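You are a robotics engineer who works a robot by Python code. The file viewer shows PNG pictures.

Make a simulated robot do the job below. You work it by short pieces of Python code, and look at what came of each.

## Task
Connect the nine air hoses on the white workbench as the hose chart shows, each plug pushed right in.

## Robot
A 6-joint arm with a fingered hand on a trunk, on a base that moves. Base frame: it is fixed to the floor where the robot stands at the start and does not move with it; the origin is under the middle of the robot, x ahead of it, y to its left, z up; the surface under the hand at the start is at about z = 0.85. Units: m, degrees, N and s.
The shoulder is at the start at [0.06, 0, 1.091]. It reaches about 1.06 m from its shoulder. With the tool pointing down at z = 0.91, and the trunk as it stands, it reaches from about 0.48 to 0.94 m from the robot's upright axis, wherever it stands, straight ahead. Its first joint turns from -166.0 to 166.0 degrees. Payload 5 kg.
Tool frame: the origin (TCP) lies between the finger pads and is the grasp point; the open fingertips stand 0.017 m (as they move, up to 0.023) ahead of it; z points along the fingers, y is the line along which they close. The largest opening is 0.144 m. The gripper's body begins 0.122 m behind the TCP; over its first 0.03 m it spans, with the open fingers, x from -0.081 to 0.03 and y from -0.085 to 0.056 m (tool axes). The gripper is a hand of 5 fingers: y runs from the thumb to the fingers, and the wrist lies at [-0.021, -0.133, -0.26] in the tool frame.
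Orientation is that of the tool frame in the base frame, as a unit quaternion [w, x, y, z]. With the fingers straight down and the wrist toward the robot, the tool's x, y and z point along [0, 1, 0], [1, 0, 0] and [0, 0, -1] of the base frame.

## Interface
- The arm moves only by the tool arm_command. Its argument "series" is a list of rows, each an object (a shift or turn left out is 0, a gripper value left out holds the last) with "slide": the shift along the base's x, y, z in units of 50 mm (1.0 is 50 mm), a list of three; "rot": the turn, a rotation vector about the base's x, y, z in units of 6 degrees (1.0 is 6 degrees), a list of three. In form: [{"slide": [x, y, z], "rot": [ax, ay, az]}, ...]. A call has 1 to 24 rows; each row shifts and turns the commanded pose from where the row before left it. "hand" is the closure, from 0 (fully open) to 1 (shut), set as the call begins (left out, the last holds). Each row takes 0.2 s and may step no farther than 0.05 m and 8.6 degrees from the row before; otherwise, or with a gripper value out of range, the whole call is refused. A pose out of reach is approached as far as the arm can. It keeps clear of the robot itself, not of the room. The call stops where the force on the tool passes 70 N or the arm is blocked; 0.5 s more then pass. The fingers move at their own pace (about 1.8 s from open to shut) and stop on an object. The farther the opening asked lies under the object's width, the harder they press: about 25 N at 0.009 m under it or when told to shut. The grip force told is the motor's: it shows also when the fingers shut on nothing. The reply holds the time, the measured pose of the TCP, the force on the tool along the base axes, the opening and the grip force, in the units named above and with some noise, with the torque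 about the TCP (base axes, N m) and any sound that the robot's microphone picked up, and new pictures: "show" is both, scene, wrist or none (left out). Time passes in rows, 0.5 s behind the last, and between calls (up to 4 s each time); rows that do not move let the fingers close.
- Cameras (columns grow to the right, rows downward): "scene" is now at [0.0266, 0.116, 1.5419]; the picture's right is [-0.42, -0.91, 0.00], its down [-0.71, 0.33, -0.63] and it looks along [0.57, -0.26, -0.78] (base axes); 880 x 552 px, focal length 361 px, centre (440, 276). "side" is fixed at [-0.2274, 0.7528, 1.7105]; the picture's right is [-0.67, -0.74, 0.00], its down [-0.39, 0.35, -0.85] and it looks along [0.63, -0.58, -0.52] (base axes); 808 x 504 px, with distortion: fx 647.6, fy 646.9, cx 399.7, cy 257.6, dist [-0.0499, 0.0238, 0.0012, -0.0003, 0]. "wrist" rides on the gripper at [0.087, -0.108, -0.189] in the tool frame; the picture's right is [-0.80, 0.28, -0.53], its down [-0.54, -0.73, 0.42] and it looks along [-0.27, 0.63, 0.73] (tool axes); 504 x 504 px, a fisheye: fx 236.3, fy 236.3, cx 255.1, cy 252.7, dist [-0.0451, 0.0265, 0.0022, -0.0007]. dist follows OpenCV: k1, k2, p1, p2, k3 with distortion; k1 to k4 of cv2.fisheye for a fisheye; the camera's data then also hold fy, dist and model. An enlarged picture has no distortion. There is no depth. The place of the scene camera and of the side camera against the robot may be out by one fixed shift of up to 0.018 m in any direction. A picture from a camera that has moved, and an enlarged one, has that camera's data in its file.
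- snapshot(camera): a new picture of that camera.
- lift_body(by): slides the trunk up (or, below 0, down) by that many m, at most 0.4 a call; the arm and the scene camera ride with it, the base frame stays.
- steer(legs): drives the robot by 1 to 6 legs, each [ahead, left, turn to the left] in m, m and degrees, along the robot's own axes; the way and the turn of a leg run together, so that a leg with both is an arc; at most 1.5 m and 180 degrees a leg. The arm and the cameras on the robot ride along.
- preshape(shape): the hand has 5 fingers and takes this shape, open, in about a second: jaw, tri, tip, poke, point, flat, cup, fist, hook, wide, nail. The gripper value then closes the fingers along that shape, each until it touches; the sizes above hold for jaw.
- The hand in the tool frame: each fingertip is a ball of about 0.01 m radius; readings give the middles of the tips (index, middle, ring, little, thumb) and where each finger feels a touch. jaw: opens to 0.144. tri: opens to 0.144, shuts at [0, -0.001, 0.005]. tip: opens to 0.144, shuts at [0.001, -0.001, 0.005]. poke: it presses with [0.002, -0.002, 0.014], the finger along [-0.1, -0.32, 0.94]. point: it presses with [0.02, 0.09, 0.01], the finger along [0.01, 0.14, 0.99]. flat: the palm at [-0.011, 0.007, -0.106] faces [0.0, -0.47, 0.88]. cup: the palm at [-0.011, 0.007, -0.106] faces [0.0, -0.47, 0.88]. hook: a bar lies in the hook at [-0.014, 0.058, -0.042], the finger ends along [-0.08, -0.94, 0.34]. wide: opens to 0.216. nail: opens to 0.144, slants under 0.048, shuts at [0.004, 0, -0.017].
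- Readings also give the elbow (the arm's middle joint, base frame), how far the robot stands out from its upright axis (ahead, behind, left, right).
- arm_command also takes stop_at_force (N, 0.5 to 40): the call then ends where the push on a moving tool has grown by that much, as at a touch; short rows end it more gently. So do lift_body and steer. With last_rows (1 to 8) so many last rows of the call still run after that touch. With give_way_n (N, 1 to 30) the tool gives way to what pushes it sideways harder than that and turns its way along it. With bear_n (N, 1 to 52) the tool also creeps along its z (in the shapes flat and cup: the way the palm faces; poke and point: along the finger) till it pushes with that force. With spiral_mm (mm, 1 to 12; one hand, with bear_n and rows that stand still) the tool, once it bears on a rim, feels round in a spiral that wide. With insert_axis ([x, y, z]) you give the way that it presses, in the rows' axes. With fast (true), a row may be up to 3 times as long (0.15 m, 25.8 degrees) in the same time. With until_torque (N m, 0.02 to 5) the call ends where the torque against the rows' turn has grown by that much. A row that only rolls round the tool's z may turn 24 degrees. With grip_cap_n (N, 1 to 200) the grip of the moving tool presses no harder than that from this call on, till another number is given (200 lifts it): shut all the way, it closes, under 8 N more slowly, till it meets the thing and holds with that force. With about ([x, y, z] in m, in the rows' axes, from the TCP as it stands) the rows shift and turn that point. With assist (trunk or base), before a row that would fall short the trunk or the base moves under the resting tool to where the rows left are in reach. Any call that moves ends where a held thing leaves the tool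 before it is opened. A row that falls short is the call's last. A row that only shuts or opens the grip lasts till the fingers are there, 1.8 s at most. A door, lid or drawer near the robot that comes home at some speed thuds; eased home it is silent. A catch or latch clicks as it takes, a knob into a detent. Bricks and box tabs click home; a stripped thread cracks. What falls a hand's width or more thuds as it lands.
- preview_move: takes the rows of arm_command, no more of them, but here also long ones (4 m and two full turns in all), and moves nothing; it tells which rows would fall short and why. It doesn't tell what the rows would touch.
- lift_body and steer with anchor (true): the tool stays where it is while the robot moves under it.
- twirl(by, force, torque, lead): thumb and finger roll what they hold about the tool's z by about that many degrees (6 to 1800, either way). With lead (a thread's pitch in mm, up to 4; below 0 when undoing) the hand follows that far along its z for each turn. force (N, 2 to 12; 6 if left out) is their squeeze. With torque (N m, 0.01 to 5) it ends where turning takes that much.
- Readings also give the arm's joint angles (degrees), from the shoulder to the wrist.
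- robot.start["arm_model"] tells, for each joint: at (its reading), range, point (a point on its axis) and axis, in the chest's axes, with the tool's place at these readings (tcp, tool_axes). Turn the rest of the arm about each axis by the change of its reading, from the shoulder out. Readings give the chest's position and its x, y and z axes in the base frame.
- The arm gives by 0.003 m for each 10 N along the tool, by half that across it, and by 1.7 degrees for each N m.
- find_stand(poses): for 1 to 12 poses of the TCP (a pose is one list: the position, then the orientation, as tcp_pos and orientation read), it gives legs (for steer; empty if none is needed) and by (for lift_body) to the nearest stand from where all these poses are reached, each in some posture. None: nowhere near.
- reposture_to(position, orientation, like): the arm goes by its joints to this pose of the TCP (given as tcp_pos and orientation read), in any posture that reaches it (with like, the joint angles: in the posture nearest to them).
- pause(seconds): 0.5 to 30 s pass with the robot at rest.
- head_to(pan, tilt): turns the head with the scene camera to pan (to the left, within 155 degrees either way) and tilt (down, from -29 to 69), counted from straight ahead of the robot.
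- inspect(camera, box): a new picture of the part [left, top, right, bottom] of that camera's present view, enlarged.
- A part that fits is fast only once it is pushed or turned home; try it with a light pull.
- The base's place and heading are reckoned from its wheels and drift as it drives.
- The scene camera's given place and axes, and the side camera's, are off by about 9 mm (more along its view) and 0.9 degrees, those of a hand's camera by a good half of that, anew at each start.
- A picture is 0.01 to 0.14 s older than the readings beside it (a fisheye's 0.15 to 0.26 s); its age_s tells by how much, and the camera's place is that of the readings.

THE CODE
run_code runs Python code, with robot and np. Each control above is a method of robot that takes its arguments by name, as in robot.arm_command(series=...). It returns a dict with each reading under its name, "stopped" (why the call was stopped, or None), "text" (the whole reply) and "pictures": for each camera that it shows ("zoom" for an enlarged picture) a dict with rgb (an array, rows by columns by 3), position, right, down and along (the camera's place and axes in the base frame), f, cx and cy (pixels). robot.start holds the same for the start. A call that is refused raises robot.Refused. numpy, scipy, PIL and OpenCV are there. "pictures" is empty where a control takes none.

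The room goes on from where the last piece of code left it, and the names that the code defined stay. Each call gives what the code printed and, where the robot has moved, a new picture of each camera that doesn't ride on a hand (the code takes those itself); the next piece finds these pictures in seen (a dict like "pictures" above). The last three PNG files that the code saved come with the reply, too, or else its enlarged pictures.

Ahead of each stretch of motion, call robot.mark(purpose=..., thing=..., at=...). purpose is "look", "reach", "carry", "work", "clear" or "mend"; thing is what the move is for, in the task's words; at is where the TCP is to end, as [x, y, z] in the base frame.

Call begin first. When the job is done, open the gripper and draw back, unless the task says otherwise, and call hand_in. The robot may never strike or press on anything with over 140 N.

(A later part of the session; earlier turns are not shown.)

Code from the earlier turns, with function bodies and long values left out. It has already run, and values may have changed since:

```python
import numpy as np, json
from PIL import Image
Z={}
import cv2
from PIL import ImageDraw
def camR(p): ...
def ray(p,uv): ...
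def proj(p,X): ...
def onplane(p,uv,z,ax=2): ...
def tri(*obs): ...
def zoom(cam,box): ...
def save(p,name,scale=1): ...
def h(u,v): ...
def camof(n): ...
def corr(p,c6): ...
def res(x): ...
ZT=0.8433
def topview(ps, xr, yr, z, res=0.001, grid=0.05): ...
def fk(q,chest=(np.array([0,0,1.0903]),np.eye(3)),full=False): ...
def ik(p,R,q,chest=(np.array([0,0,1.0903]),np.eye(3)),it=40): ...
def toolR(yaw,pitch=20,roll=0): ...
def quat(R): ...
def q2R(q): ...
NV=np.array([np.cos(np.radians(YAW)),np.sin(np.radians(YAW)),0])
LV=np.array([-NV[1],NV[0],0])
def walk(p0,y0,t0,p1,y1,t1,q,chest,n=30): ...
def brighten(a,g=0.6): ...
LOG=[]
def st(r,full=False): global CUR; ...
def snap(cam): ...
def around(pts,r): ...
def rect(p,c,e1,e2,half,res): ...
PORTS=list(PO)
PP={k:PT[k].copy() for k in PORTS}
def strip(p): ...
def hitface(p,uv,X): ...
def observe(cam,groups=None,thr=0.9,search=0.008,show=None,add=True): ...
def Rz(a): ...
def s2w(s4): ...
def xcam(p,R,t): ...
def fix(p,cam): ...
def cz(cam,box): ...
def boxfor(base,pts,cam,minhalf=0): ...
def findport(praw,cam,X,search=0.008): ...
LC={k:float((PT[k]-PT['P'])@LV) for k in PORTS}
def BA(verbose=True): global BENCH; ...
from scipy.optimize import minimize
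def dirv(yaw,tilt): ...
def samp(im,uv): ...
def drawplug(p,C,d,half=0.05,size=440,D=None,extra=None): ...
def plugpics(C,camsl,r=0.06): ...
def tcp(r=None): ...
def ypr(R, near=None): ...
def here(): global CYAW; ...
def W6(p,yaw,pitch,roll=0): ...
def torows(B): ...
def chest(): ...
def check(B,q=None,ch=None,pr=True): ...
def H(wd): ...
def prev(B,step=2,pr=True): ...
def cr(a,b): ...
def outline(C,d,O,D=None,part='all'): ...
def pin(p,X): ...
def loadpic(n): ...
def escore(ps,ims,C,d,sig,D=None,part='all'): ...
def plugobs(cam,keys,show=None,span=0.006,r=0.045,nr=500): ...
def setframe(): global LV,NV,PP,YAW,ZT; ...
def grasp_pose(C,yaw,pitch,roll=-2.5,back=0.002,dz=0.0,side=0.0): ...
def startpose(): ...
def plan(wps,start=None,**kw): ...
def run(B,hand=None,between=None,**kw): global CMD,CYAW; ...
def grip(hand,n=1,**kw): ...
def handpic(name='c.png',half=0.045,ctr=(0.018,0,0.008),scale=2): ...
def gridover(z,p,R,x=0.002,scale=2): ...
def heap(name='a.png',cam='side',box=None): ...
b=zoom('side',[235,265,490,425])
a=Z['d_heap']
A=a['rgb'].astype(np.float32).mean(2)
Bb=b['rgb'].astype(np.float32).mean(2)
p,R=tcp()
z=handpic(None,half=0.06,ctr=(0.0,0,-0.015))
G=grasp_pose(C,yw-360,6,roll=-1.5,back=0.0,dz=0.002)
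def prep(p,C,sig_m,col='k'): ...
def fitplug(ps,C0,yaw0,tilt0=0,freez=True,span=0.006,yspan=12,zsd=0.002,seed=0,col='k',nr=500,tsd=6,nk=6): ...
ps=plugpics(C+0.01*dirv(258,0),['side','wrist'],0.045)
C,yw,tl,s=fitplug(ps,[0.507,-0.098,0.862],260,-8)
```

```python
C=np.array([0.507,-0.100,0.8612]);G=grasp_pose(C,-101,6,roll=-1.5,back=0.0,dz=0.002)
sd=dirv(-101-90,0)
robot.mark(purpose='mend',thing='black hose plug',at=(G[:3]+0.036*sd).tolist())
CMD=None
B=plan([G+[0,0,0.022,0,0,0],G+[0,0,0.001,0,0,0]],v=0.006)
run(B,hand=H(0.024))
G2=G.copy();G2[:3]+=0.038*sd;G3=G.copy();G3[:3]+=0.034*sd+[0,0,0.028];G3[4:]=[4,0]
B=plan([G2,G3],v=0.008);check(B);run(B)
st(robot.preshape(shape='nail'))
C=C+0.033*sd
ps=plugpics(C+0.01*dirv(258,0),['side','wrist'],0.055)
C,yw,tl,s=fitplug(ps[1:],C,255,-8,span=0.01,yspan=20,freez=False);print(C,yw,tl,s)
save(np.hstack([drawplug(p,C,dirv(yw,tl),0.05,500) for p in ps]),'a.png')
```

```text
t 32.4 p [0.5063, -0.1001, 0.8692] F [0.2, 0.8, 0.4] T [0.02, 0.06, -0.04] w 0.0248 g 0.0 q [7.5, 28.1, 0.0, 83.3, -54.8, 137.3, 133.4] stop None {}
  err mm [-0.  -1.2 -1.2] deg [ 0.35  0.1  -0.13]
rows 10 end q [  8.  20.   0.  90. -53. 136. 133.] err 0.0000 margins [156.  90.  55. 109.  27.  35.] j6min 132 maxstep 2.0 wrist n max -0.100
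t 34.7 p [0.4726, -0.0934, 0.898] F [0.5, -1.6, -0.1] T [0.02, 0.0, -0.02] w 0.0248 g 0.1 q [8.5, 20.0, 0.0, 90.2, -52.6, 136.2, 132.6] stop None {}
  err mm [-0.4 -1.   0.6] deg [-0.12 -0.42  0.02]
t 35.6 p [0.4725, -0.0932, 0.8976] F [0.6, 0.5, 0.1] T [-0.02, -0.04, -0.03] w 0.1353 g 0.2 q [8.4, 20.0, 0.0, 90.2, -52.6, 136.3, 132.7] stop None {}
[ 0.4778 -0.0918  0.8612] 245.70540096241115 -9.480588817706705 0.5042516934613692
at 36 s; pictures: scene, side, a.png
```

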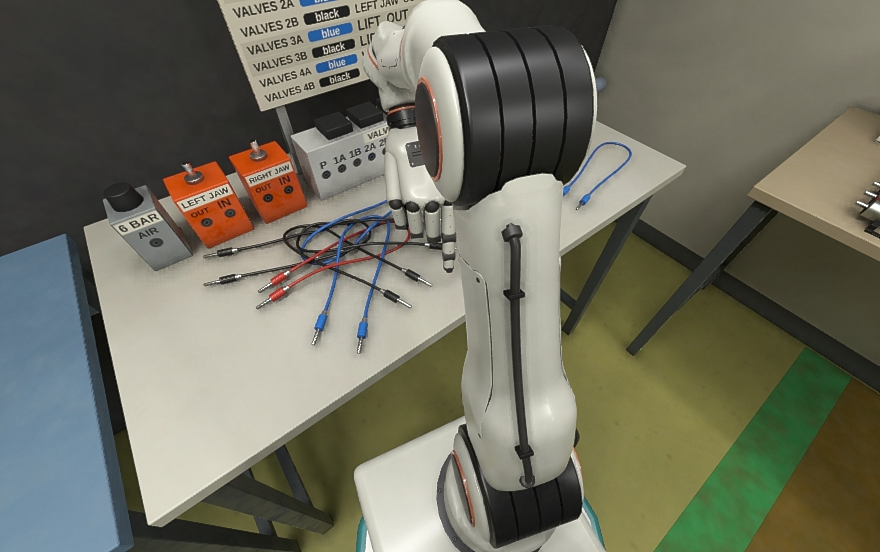

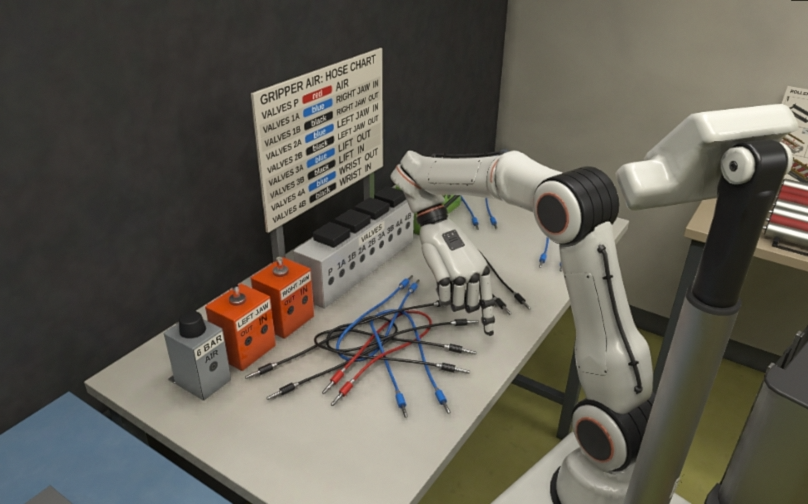

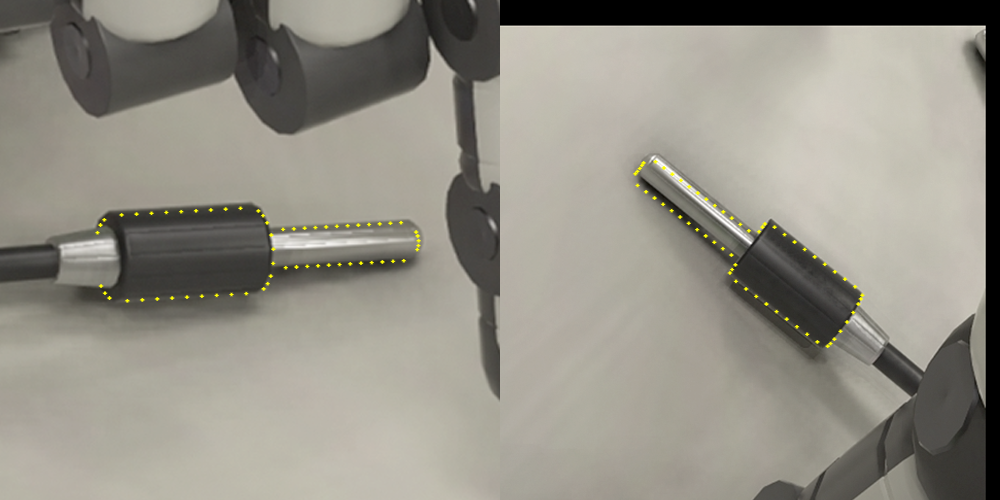

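```python
PIN=np.array([0.003,-0.0015,-0.0163])
C=np.array([0.4778,-0.0918,0.8612]);G=grasp_pose(C,-116,11,roll=0,back=0.001,dz=0.0)
robot.mark(purpose='reach',thing='black hose plug',at=G[:3].tolist())
B=plan([G+[0,0,0.042,0,0,0]],v=0.002,w=2,nmin=8);check(B)
run(B,hand=H(0.026),grip_cap_n=200)
B=plan([G+[0,0,0.012,0,0,0]],v=0.01);run(B);print(CUR['fingertips'])
B=plan([G+[0,0,-0.004,0,0,0]],v=0.004,ease=False);r=run(B,stop_at_force=3)
p,R=tcp();print([ (p+R@f).round(4) for f in (CUR['fingertips'][0],CUR['fingertips'][4])])
z=handpic('a.png',half=0.035,ctr=(0.012,0,-0.012))
```

```text
rows 10 end q [  9.  23.   0.  88. -49. 137. 150.] err 0.0000 margins [155.  95.  57. 111.  27.  22.] j6min 136 maxstep 2.0 wrist n max -0.126
t 39.1 p [0.4773, -0.0892, 0.889] F [-0.1, 0.1, 0.5] T [0.0, -0.02, -0.01] w 0.0269 g 0.2 q [8.5, 23.3, 0.0, 87.9, -49.1, 136.2, 150.0] stop None {}
  err mm [0.5 1.2 0.9] deg [-0.08 -0.06  0.2 ]
t 40.6 p [0.4773, -0.0908, 0.8579] F [-0.1, -0.2, 0.5] T [-0.01, 0.01, -0.03] w 0.0269 g 0.1 q [8.6, 24.8, 0.0, 90.0, -44.8, 129.8, 154.0] stop None {}
  err mm [ 0.5 -0.4 -0.2] deg [-0.02 -0.05  0.2 ]
[[0.004, 0.0231, -0.0172], [-0.012, -0.0047, -0.0663], [-0.0361, -0.0089, -0.078], [-0.0522, -0.0121, -0.0873], [0.0032, -0.0239, -0.0182]]
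t 42.2 p [0.4771, -0.0896, 0.8445] F [0.7, -0.6, 1.8] T [0.0, 0.02, -0.03] w 0.0253 g 0.1 q [8.6, 25.5, 0.0, 91.1, -42.9, 126.7, 155.9] stop stopped in row 4: the force on the tool changed by as much as was asked; the commanded pose now lies on the row's line, as far along as the tool got {'touch': [[-0.0025, 0.0157, -0.007], None, None, None, None]}
  >> ['touch: [[-0.0025, 0.0157, -0.007], -, -, -, -]']
[array([ 0.4569, -0.0794,  0.8609]), array([ 0.4986, -0.0998,  0.8631])]
at 42 s; pictures: scene, side, a.png
```

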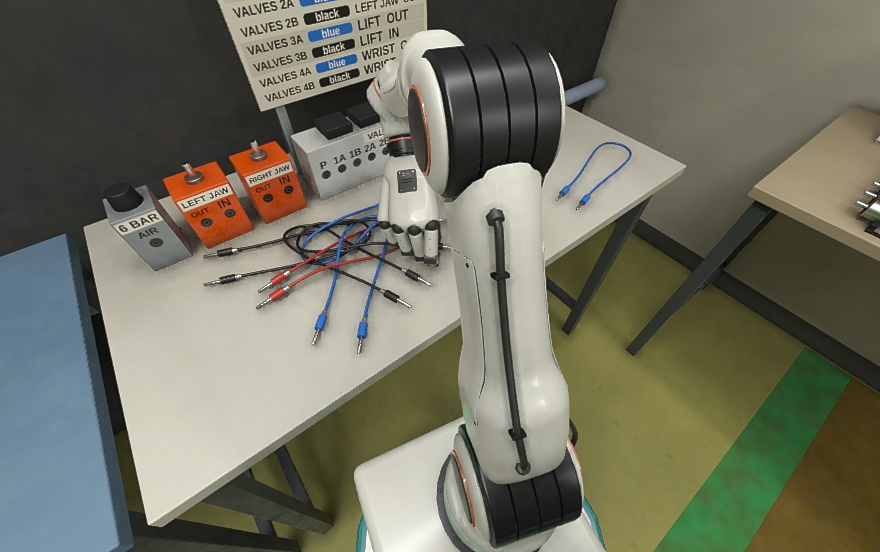

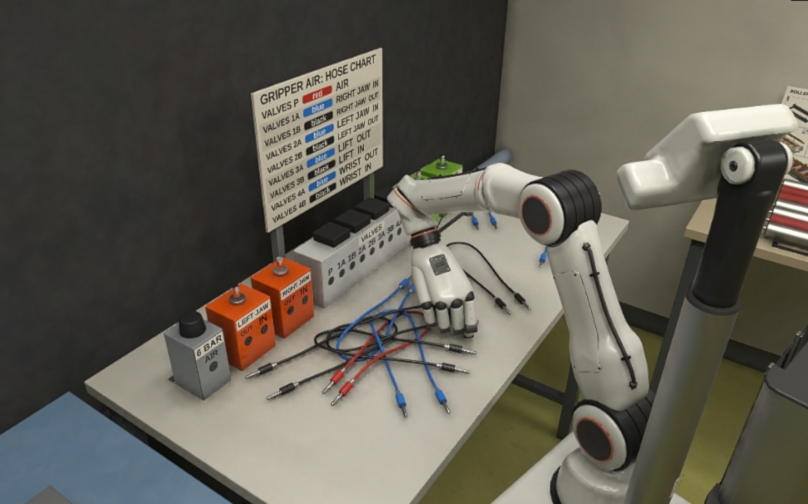

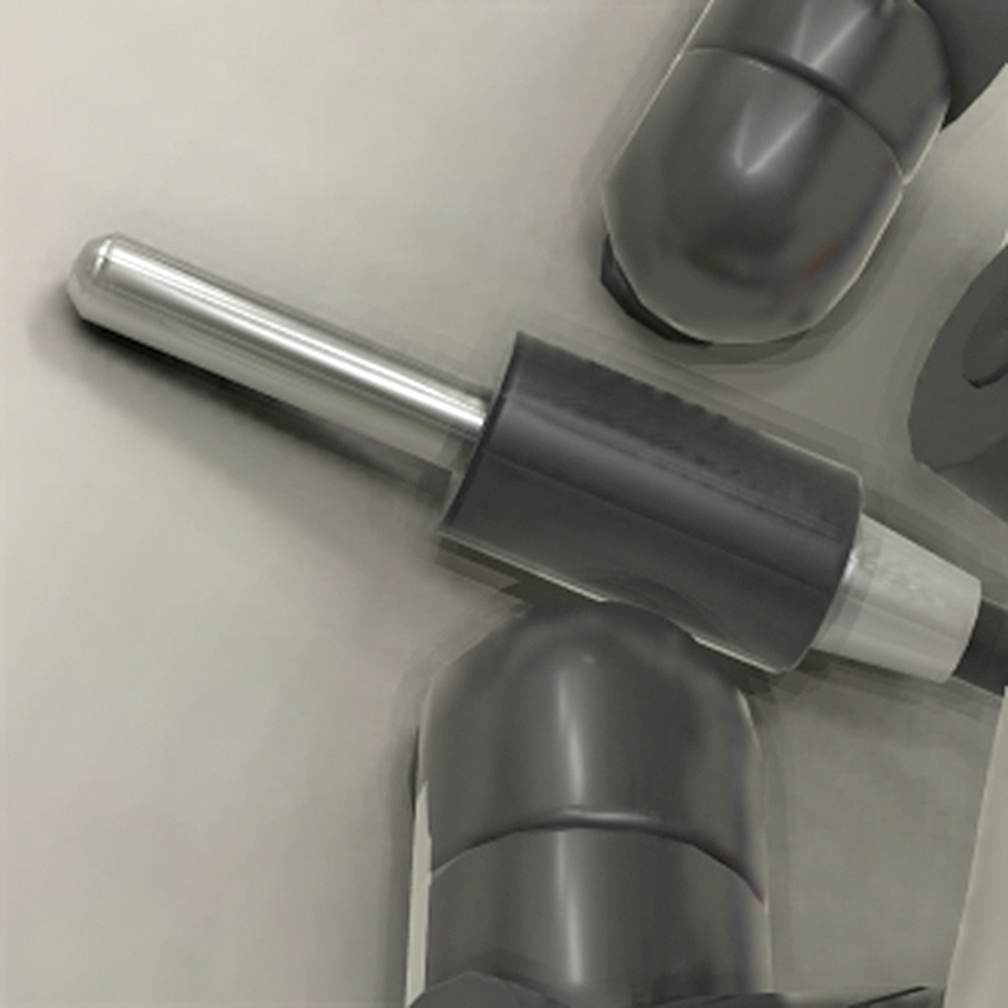

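```python
r=grip(1.0,n=6,grip_cap_n=5,bear_n=3)
z=handpic('a.png',half=0.035,ctr=(0.012,0,-0.012))
CMD=None;m=here()
robot.mark(purpose='carry',thing='black hose plug',at=(m[:3]+[0,0,0.016]).tolist())
r=run(plan([m+[0,0,0.016,0,0,0]],v=0.008));print(r['fingertips'][0],r['fingertips'][4])
z=handpic('b.png',half=0.035,ctr=(0.012,0,-0.012))
```

```text
t 44.3 p [0.4764, -0.0898, 0.844] F [0.9, 0.0, 1.8] T [-0.03, -0.01, 0.05] w 0.0111 g 5.2 q [8.6, 26.0, 0.0, 90.7, -43.2, 127.4, 155.5] stop None {'touch': [[0.004, 0.0076, -0.0151], None, None, None, [0.0009, -0.0087, -0.0154]]}
  tips [0.0039, 0.0143, -0.0165] [0.003, -0.0182, -0.0192] ['touch: [[0.004, 0.0076, -0.0151], -, -, -, [0.0009, -0.0087, -0.0154]]']
t 45.1 p [0.4771, -0.0904, 0.8572] F [-0.1, -0.2, -0.2] T [-0.03, -0.02, -0.03] w 0.0104 g 4.9 q [8.6, 25.1, 0.0, 89.8, -45.0, 130.2, 153.7] stop None {'touch': [[0.004, 0.006, -0.0155], None, None, None, [0.0026, -0.009, -0.0162]]}
  >> ['touch: [[0.004, 0.006, -0.0155], -, -, -, [0.0026, -0.009, -0.0162]]']
  err mm [ 0.7 -0.6 -2.8] deg [-0.02  0.04 -0.16]
[0.0039, 0.0143, -0.0165] [0.0025, -0.0186, -0.0186]
at 45 s; pictures: scene, side, a.png, b.png
```

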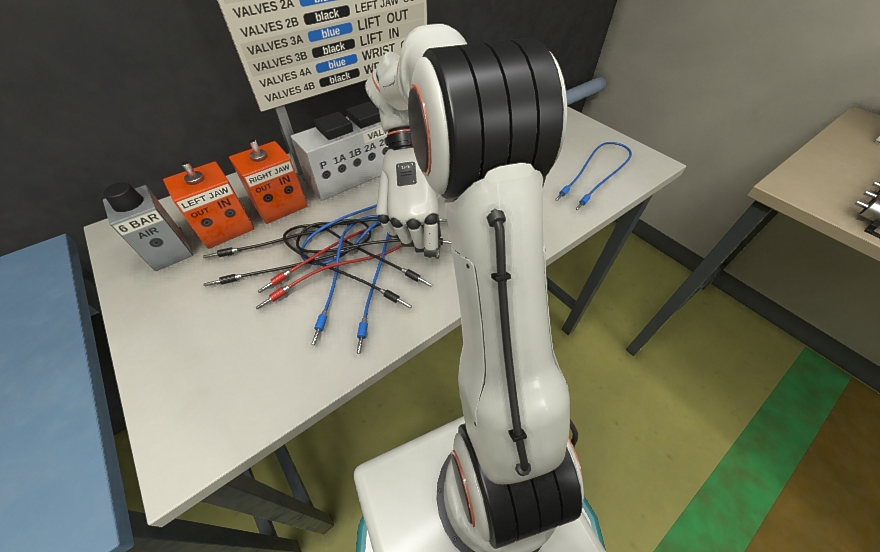

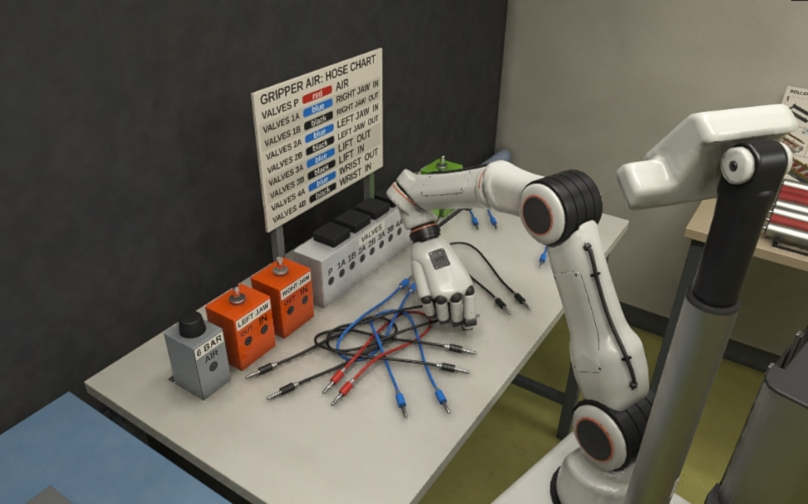

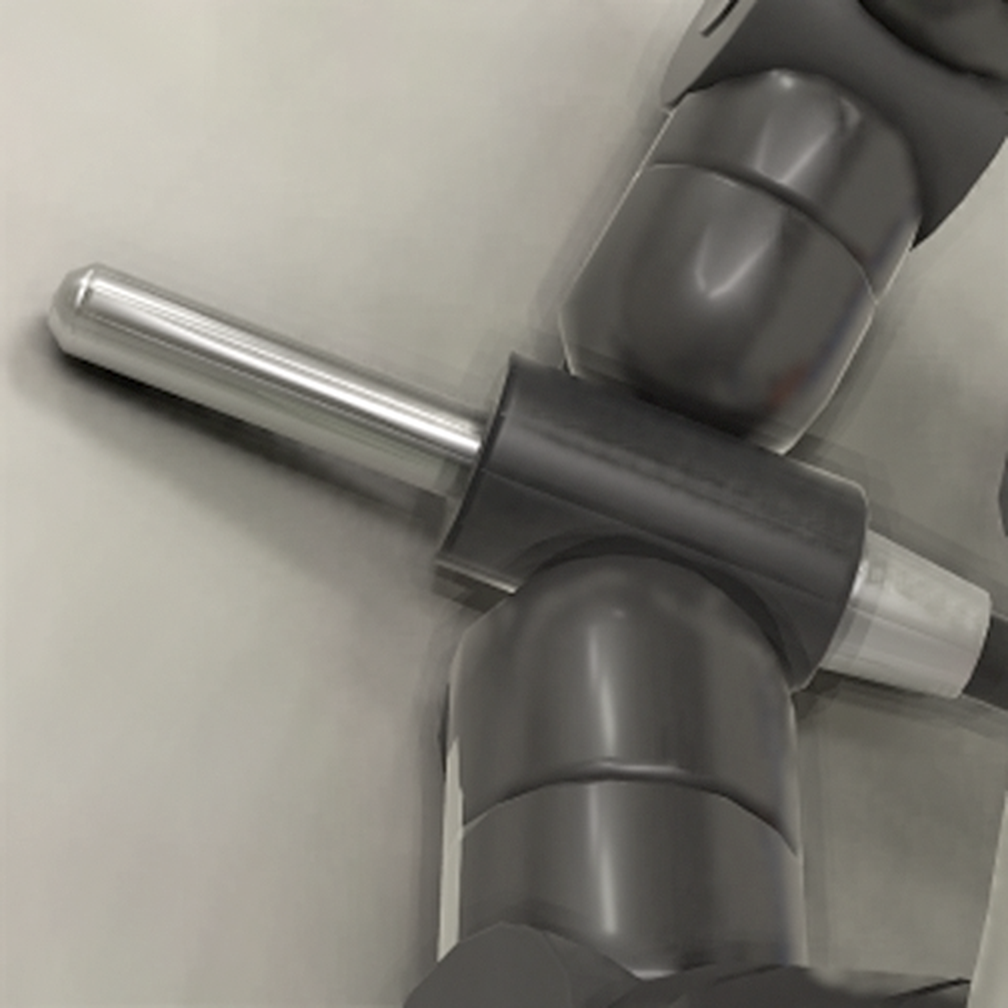

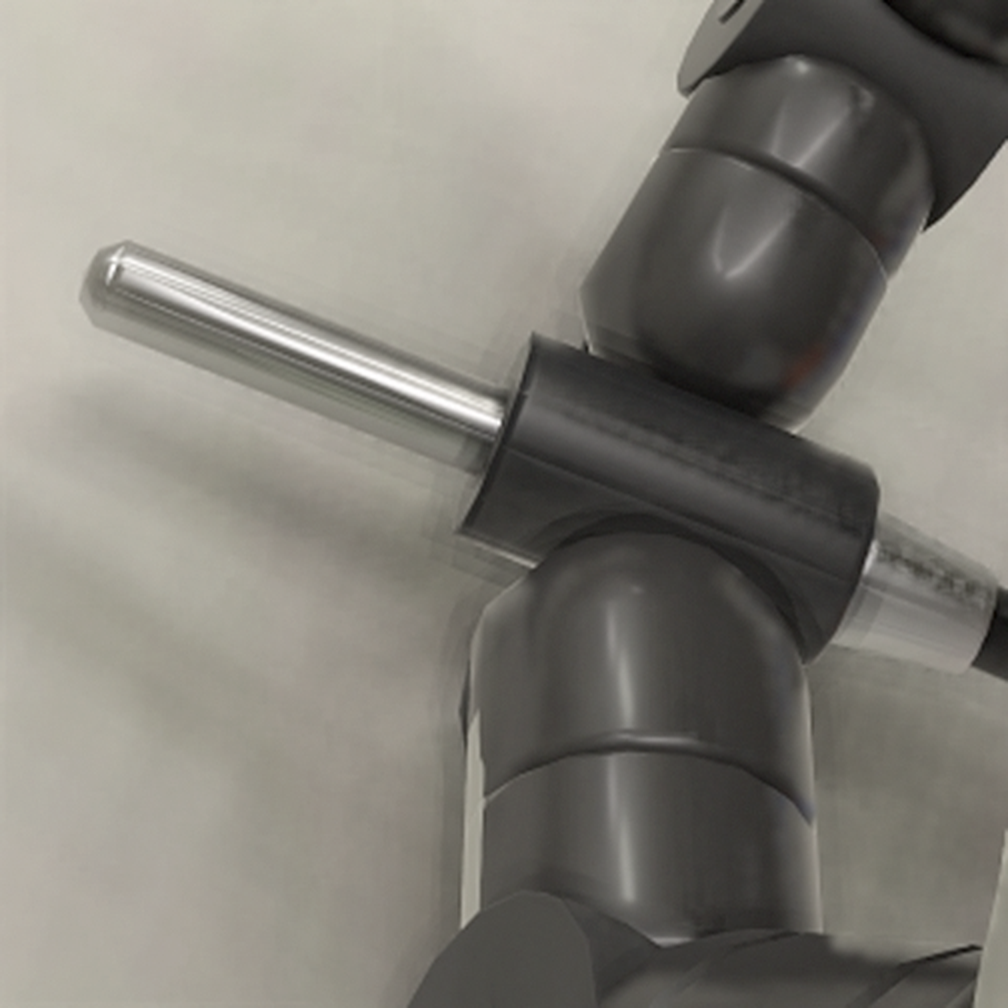

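```python
r=grip(1.0,n=2,grip_cap_n=12)
z=handpic('a.png',half=0.035,ctr=(0.012,0,-0.012))
```

```text
t 46.1 p [0.4773, -0.0904, 0.8569] F [0.6, 0.3, -0.5] T [0.03, 0.03, 0.0] w 0.0092 g 12.0 q [8.5, 25.2, 0.0, 89.8, -45.0, 130.3, 153.7] stop None {'touch': [[0.0051, 0.0062, -0.0167], None, None, None, [0.0025, -0.0092, -0.017]]}
  tips [0.0051, 0.0135, -0.0161] [0.0034, -0.0176, -0.0176] ['touch: [[0.0051, 0.0062, -0.0167], -, -, -, [0.0025, -0.0092, -0.017]]']
at 46 s; pictures: scene, side, a.png
```

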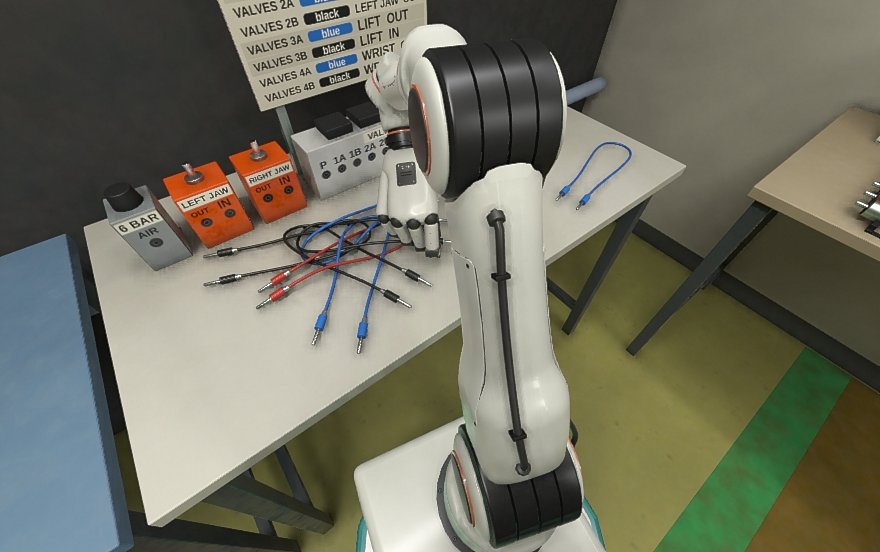

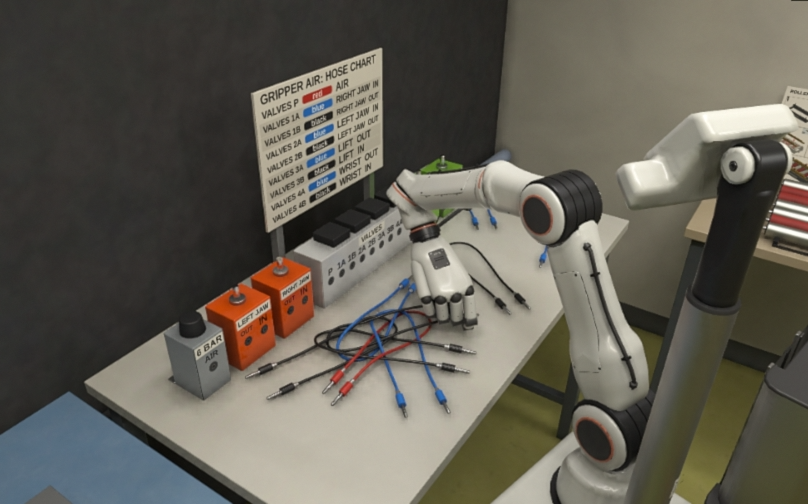

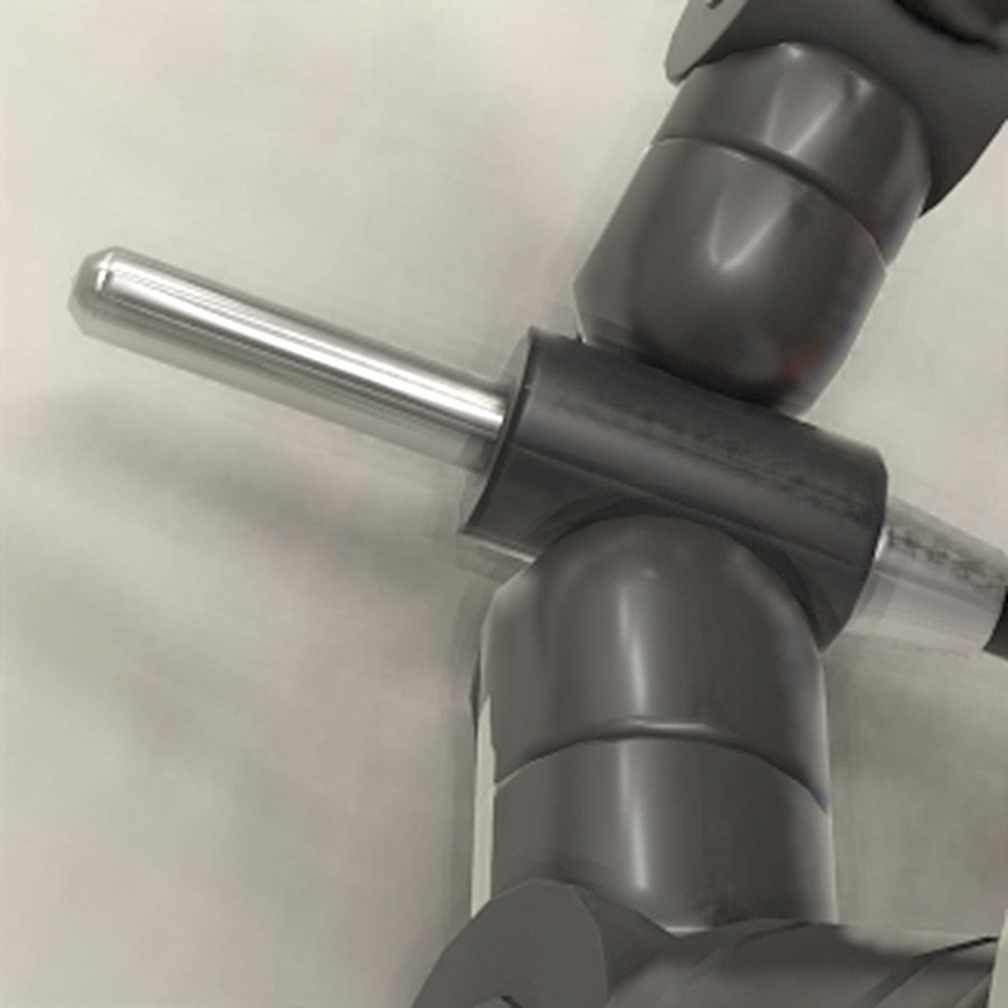

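```python
robot.mark(purpose='carry',thing='black hose',at=[0.475,-0.19,0.895])
B=plan([W6([0.474,-0.125,0.88],-110,13,0),W6([0.475,-0.19,0.895],-102,15,0)],v=0.01);check(B)
r=run(B,stop_at_force=6);print(r['fingertips'][0],r['fingertips'][4])
heap('a.png');z=handpic('b.png',half=0.035,ctr=(0.012,0,-0.012))
```

```text
rows 12 end q [ 13.  24.   0.  87. -64. 136. 134.] err 0.0000 margins [151.  93.  57. 100.  28.  18.] j6min 130 maxstep 2.0 wrist n max -0.126
t 51.1 p [0.4749, -0.1886, 0.8928] F [0.0, 0.9, -0.4] T [-0.03, -0.01, 0.01] w 0.0091 g 12.0 q [13.1, 24.1, 0.0, 86.9, -63.5, 135.0, 134.4] stop None {'touch': [[0.0052, 0.0063, -0.0157], None, None, None, [0.0041, -0.0095, -0.0176]]}
  >> ['touch: [[0.0052, 0.0063, -0.0157], -, -, -, [0.0041, -0.0095, -0.0176]]']
  err mm [-0.1  1.4 -2.2] deg [-0.11  0.27  0.07]
[0.0051, 0.0135, -0.0161] [0.0048, -0.0175, -0.0186]
at 52 s; pictures: scene, side, a.png, b.png
```

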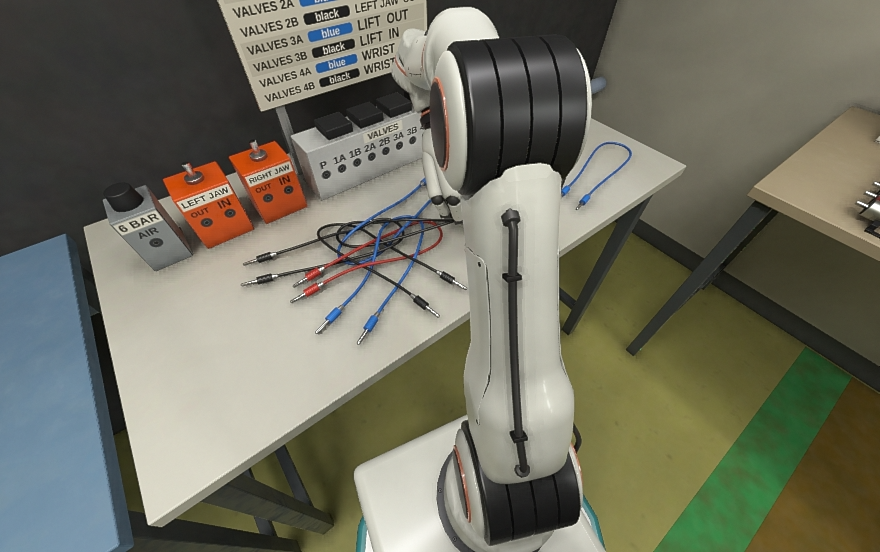

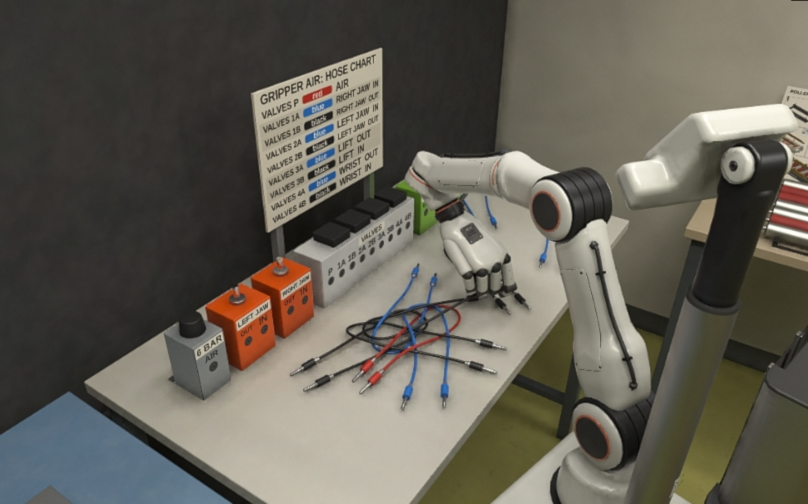

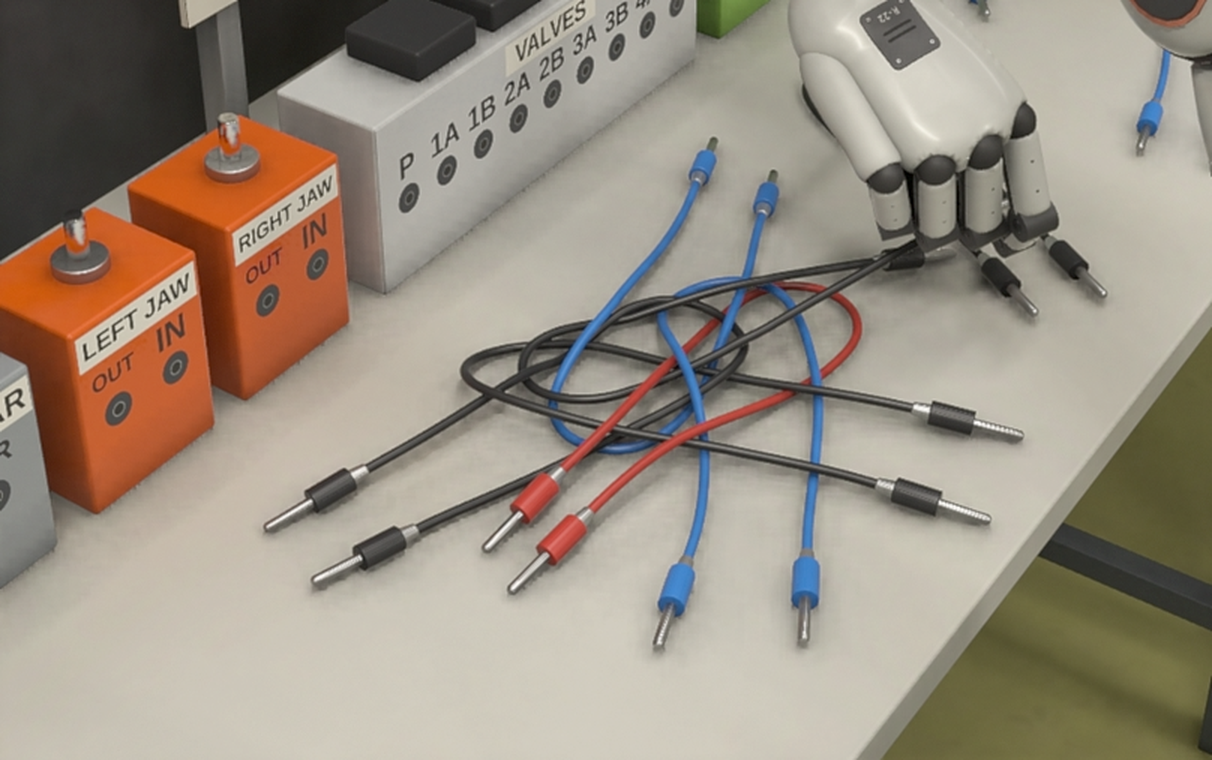

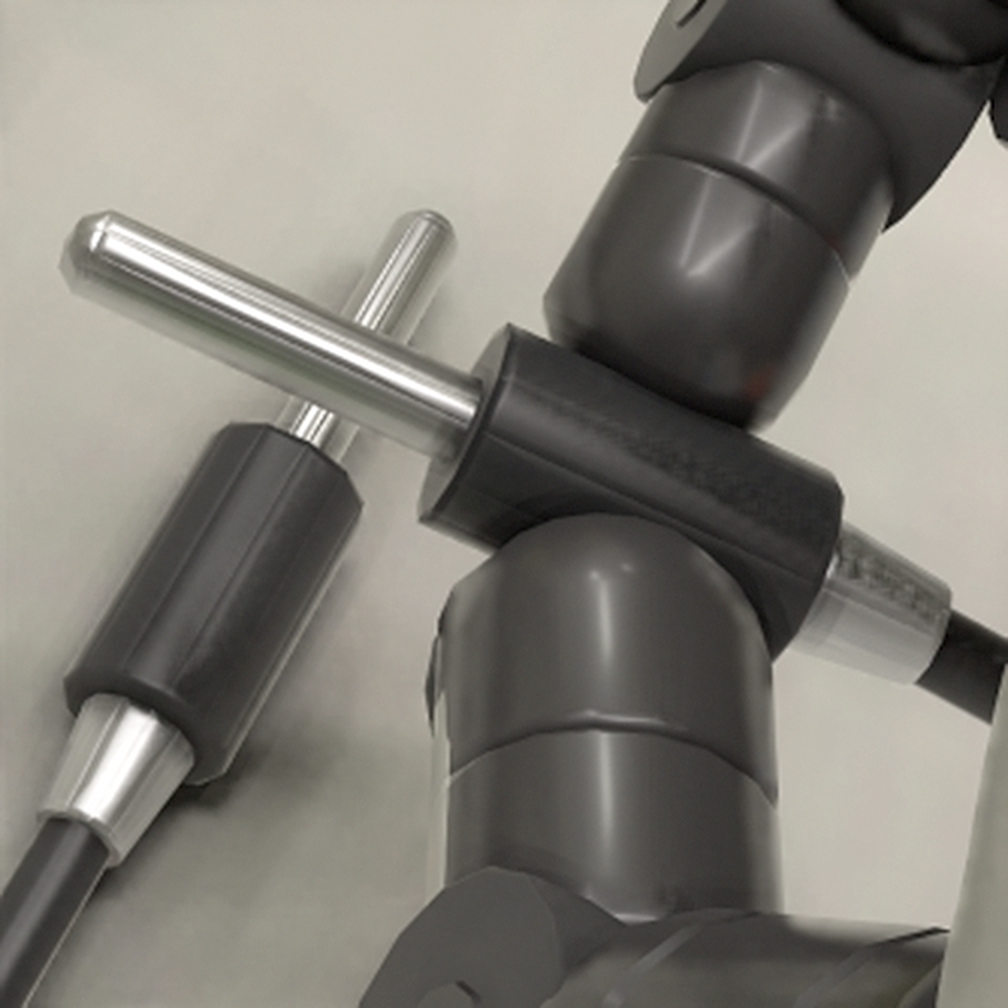

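```python
def benchview(cams_=('side',),lr=(-0.45,0.5),nr=(-0.47,0.04),res=0.0007,name='top.png',z=0.005):
    ls=np.arange(lr[1],lr[0],-res);ns=np.arange(nr[1],nr[0],-res);Ng,Lg=np.meshgrid(ns,ls,indexing='ij')
    O=PP['P'].copy();O[2]=ZT+z;P=O+Ng.reshape(-1,1)*NV+Lg.reshape(-1,1)*LV
    outs=[]
    for cam in cams_:
        out=np.zeros(Ng.shape+(3,),np.uint8);base=snap(cam);ps=[fix(base,cam)] if cam!='wrist' else []
        nl=max(1,int(round((lr[1]-lr[0])/(0.33 if cam!='wrist' else 0.15))));nn=1 if cam!='wrist' else max(1,int(round((nr[1]-nr[0])/0.15)))
        for i in range(nl):
          for j in range(nn):
            l0,l1=np.linspace(*lr,nl+1)[i:i+2];n0,n1=np.linspace(*nr,nn+1)[j:j+2]
            cs=np.array([O+a*NV+b*LV for a in(n0,n1) for b in(l0,l1)]);bc=fix(base,cam);dv=cs-bc['position']
            if (dv@bc['along']/np.linalg.norm(dv,axis=1)).min()<0.3: continue
            b=boxfor(base,cs,cam)
            if b:
                try: ps.append(cz(cam,b))
                except robot.Refused: pass
        if cam=='wrist':
            p=fix(base,cam);ok=((P-p['position'])@p['along'])>0.02;uv=np.full((len(P),2),-9.,np.float32);uv[ok]=proj(p,P[ok]);uv=uv.reshape(Ng.shape+(2,))
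            out=cv2.remap(p['rgb'],uv[...,0],uv[...,1],cv2.INTER_CUBIC)
        for p in ps:
            uv=(proj(p,P) if p.get('model') else pin(p,P)).reshape(Ng.shape+(2,)).astype(np.float32)
            im=cv2.remap(p['rgb'],uv[...,0],uv[...,1],cv2.INTER_CUBIC);Hh,Wd=p['rgb'].shape[:2]
            m=(uv[...,0]>1)&(uv[...,0]<Wd-2)&(uv[...,1]>1)&(uv[...,1]<Hh-2)&(((P-p['position'])@p['along']).reshape(Ng.shape)>0);out[m]=im[m]
        im=Image.fromarray(brighten(out,0.8));dr=ImageDraw.Draw(im,'RGBA')
        for x in np.arange(np.ceil(nr[0]/0.05)*0.05,nr[1],0.05):
            v=(nr[1]-x)/res;dr.line([(0,v),(im.width,v)],fill=(0,140,0,70));dr.text((2,v-10),'%.2f'%x,fill=(200,0,200,255))
        for y in np.arange(np.ceil(lr[0]/0.05)*0.05,lr[1],0.05):
            u=(lr[1]-y)/res;dr.line([(u,0),(u,im.height)],fill=(0,140,0,70));dr.text((u+2,im.height-12),'%.2f'%y,fill=(200,0,200,255))
        for k in PORTS:
            u=(lr[1]-LC[k])/res;v=nr[1]/res;dr.ellipse([u-3,v-3,u+3,v+3],fill=(255,255,0,255));dr.text((u-8,v+4),k,fill=(255,255,0,255))
        outs.append(np.array(im))
    global BV;BV=(lr,nr,res)
    if name:
        for i,o in enumerate(outs): save(o,name[:-4]+str(i)+'.png')
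    return outs
def BW(l,n,z=0.009): O=PP['P'].copy();O[2]=ZT+z;return O+n*NV+l*LV
def WB(X): d=np.array(X)[:3]-PP['P'];return np.array([d@LV,d@NV,X[2]-ZT])
def px2w(u,v,z=0.009): lr,nr,res=BV;return BW(lr[1]-u*res,nr[1]-v*res,z)
benchview(('side','scene'));print(WB(here()),{k:round(LC[k],4) for k in PORTS})
```

```text
[-0.1823 -0.2982  0.0406] {'AIR': np.float64(0.3347), 'LJO': np.float64(0.2477), 'LJI': np.float64(0.2042), 'RJO': np.float64(0.1289), 'RJI': np.float64(0.0854), 'P': 0.0, '1A': np.float64(-0.0376), '1B': np.float64(-0.0753), '2A': np.float64(-0.113), '2B': np.float64(-0.1507), '3A': np.float64(-0.1884), '3B': np.float64(-0.226), '4A': np.float64(-0.2638), '4B': np.float64(-0.3015), 'WO': np.float64(-0.3869), 'WI': np.float64(-0.4306), 'LO': np.float64(-0.5061), 'LI': np.float64(-0.5498)}
at 52 s; pictures: top0.png, top1.png
```

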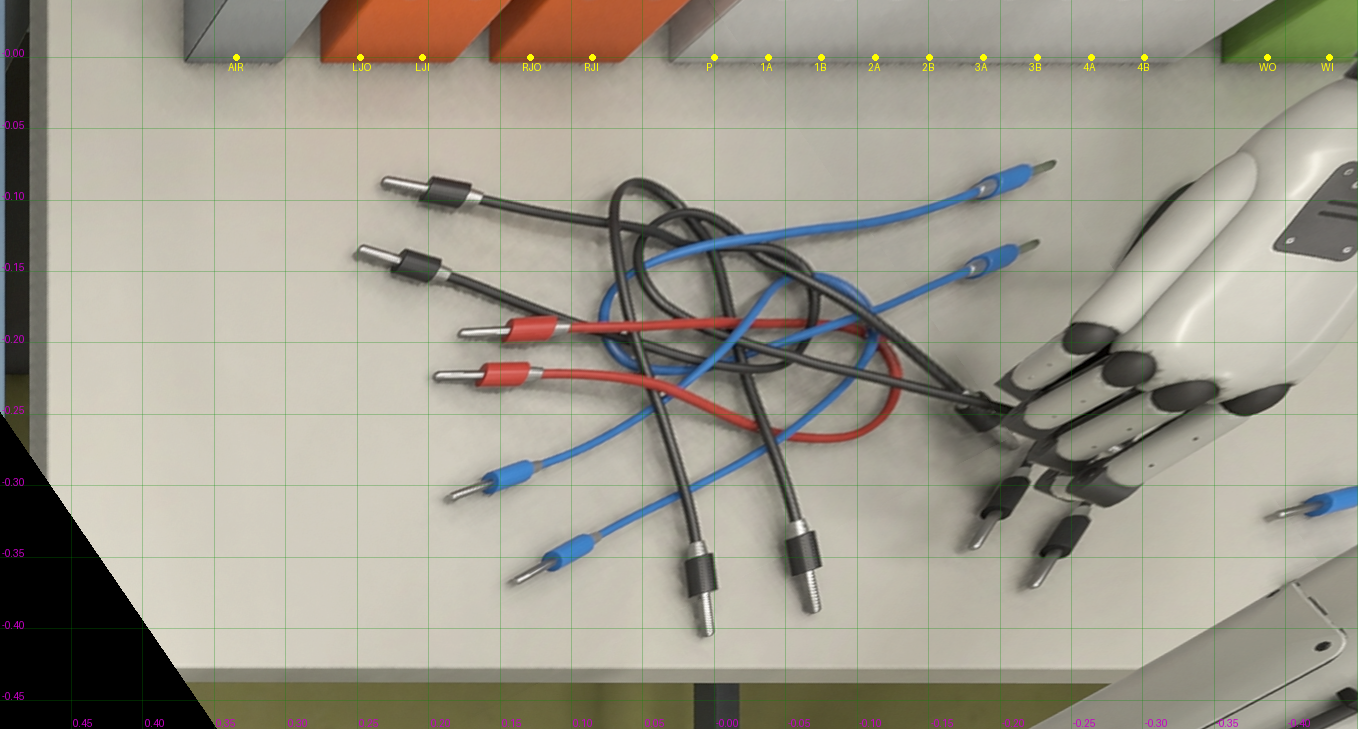

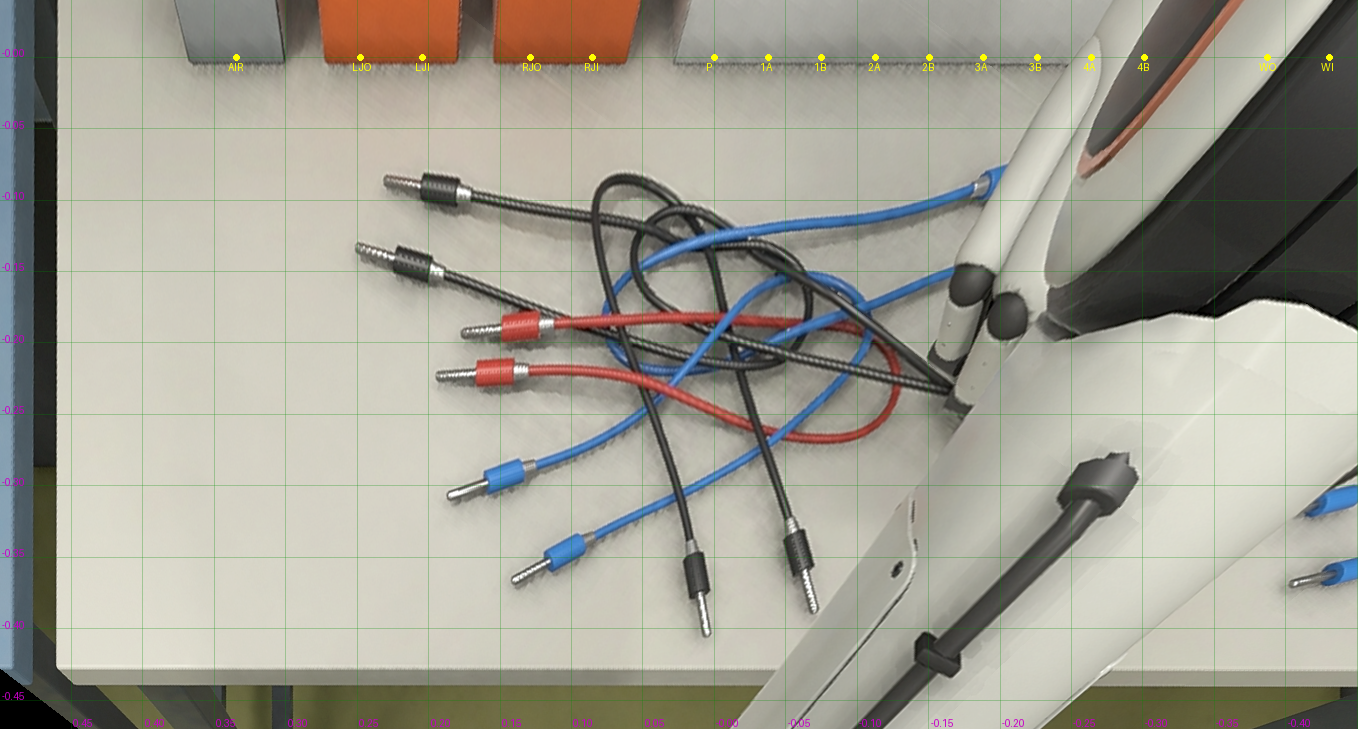

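```python
ZH1=z;TH1=dict(CUR)
X=BW(-0.128,-0.297);G=grasp_pose(X,-110,11,roll=0,back=0,dz=0.005)
robot.mark(purpose='mend',thing='black hose plug',at=G[:3].tolist())
B=plan([G+[0,0,0.02,0,0,0],G],v=0.012);check(B)
r=run(B)
r=grip(H(0.03),grip_cap_n=200)
CMD=B[-1].copy()
# where is the next plug
C0=px2w(441,190);ps=plugpics(C0+0.012*dirv(94,0),['side','scene'],0.045)
C,yw,tl,s=fitplug(ps,C0,94,-3);print(C,yw,tl,s,WB(C));K1A=(C,yw,tl)
ims=[drawplug(p,C,dirv(yw,tl),0.04,400) for p in ps]
C0=px2w(413,263);ps=plugpics(C0+0.012*dirv(85,0),['side','scene'],0.045)
C,yw,tl,s=fitplug(ps,C0,85,-3);print(C,yw,tl,s,WB(C));K1B=(C,yw,tl)
save(np.vstack([np.hstack(ims),np.hstack([drawplug(p,C,dirv(yw,tl),0.04,400) for p in ps])]),'a.png')
z=handpic('b.png',half=0.05,ctr=(0.012,0,-0.012))
```

```text
rows 9 end q [ 12.  24.   0.  93. -49. 127. 147.] err 0.0000 margins [151.  94.  54. 100.  28.  25.] j6min 127 maxstep 2.0 wrist n max -0.141
t 53.8 p [0.4617, -0.1358, 0.8506] F [-0.8, -0.4, -0.4] T [0.04, 0.0, 0.01] w 0.0089 g 12.0 q [11.8, 23.7, 0.0, 92.9, -49.0, 127.1, 147.4] stop None {'touch': [[0.0043, 0.006, -0.0146], None, None, None, [0.0032, -0.0088, -0.0169]]}
  >> ['touch: [[0.0043, 0.006, -0.0146], -, -, -, [0.0032, -0.0088, -0.0169]]']
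  err mm [-0.4 -0.7 -0.5] deg [-0.14  0.14 -0.08]
t 55.6 p [0.4617, -0.1358, 0.8511] F [0.2, -1.2, 0.2] T [0.02, -0.03, 0.0] w 0.0301 g 0.0 q [11.8, 23.6, 0.0, 92.9, -48.9, 127.0, 147.3] stop None {}
  tips [0.003, 0.0246, -0.0155] [0.0034, -0.0259, -0.0181] []
[0.5831 0.2261 0.8601] 92.24611511367428 -4.3170327211363855 0.6050443347771334 [ 0.1965 -0.0977  0.0079]
[0.5309 0.2291 0.8595] 86.73536315522284 -0.33428467780701654 0.5984357256814477 [ 0.2113 -0.1478  0.0072]
at 56 s; pictures: scene, side, a.png, b.png
```

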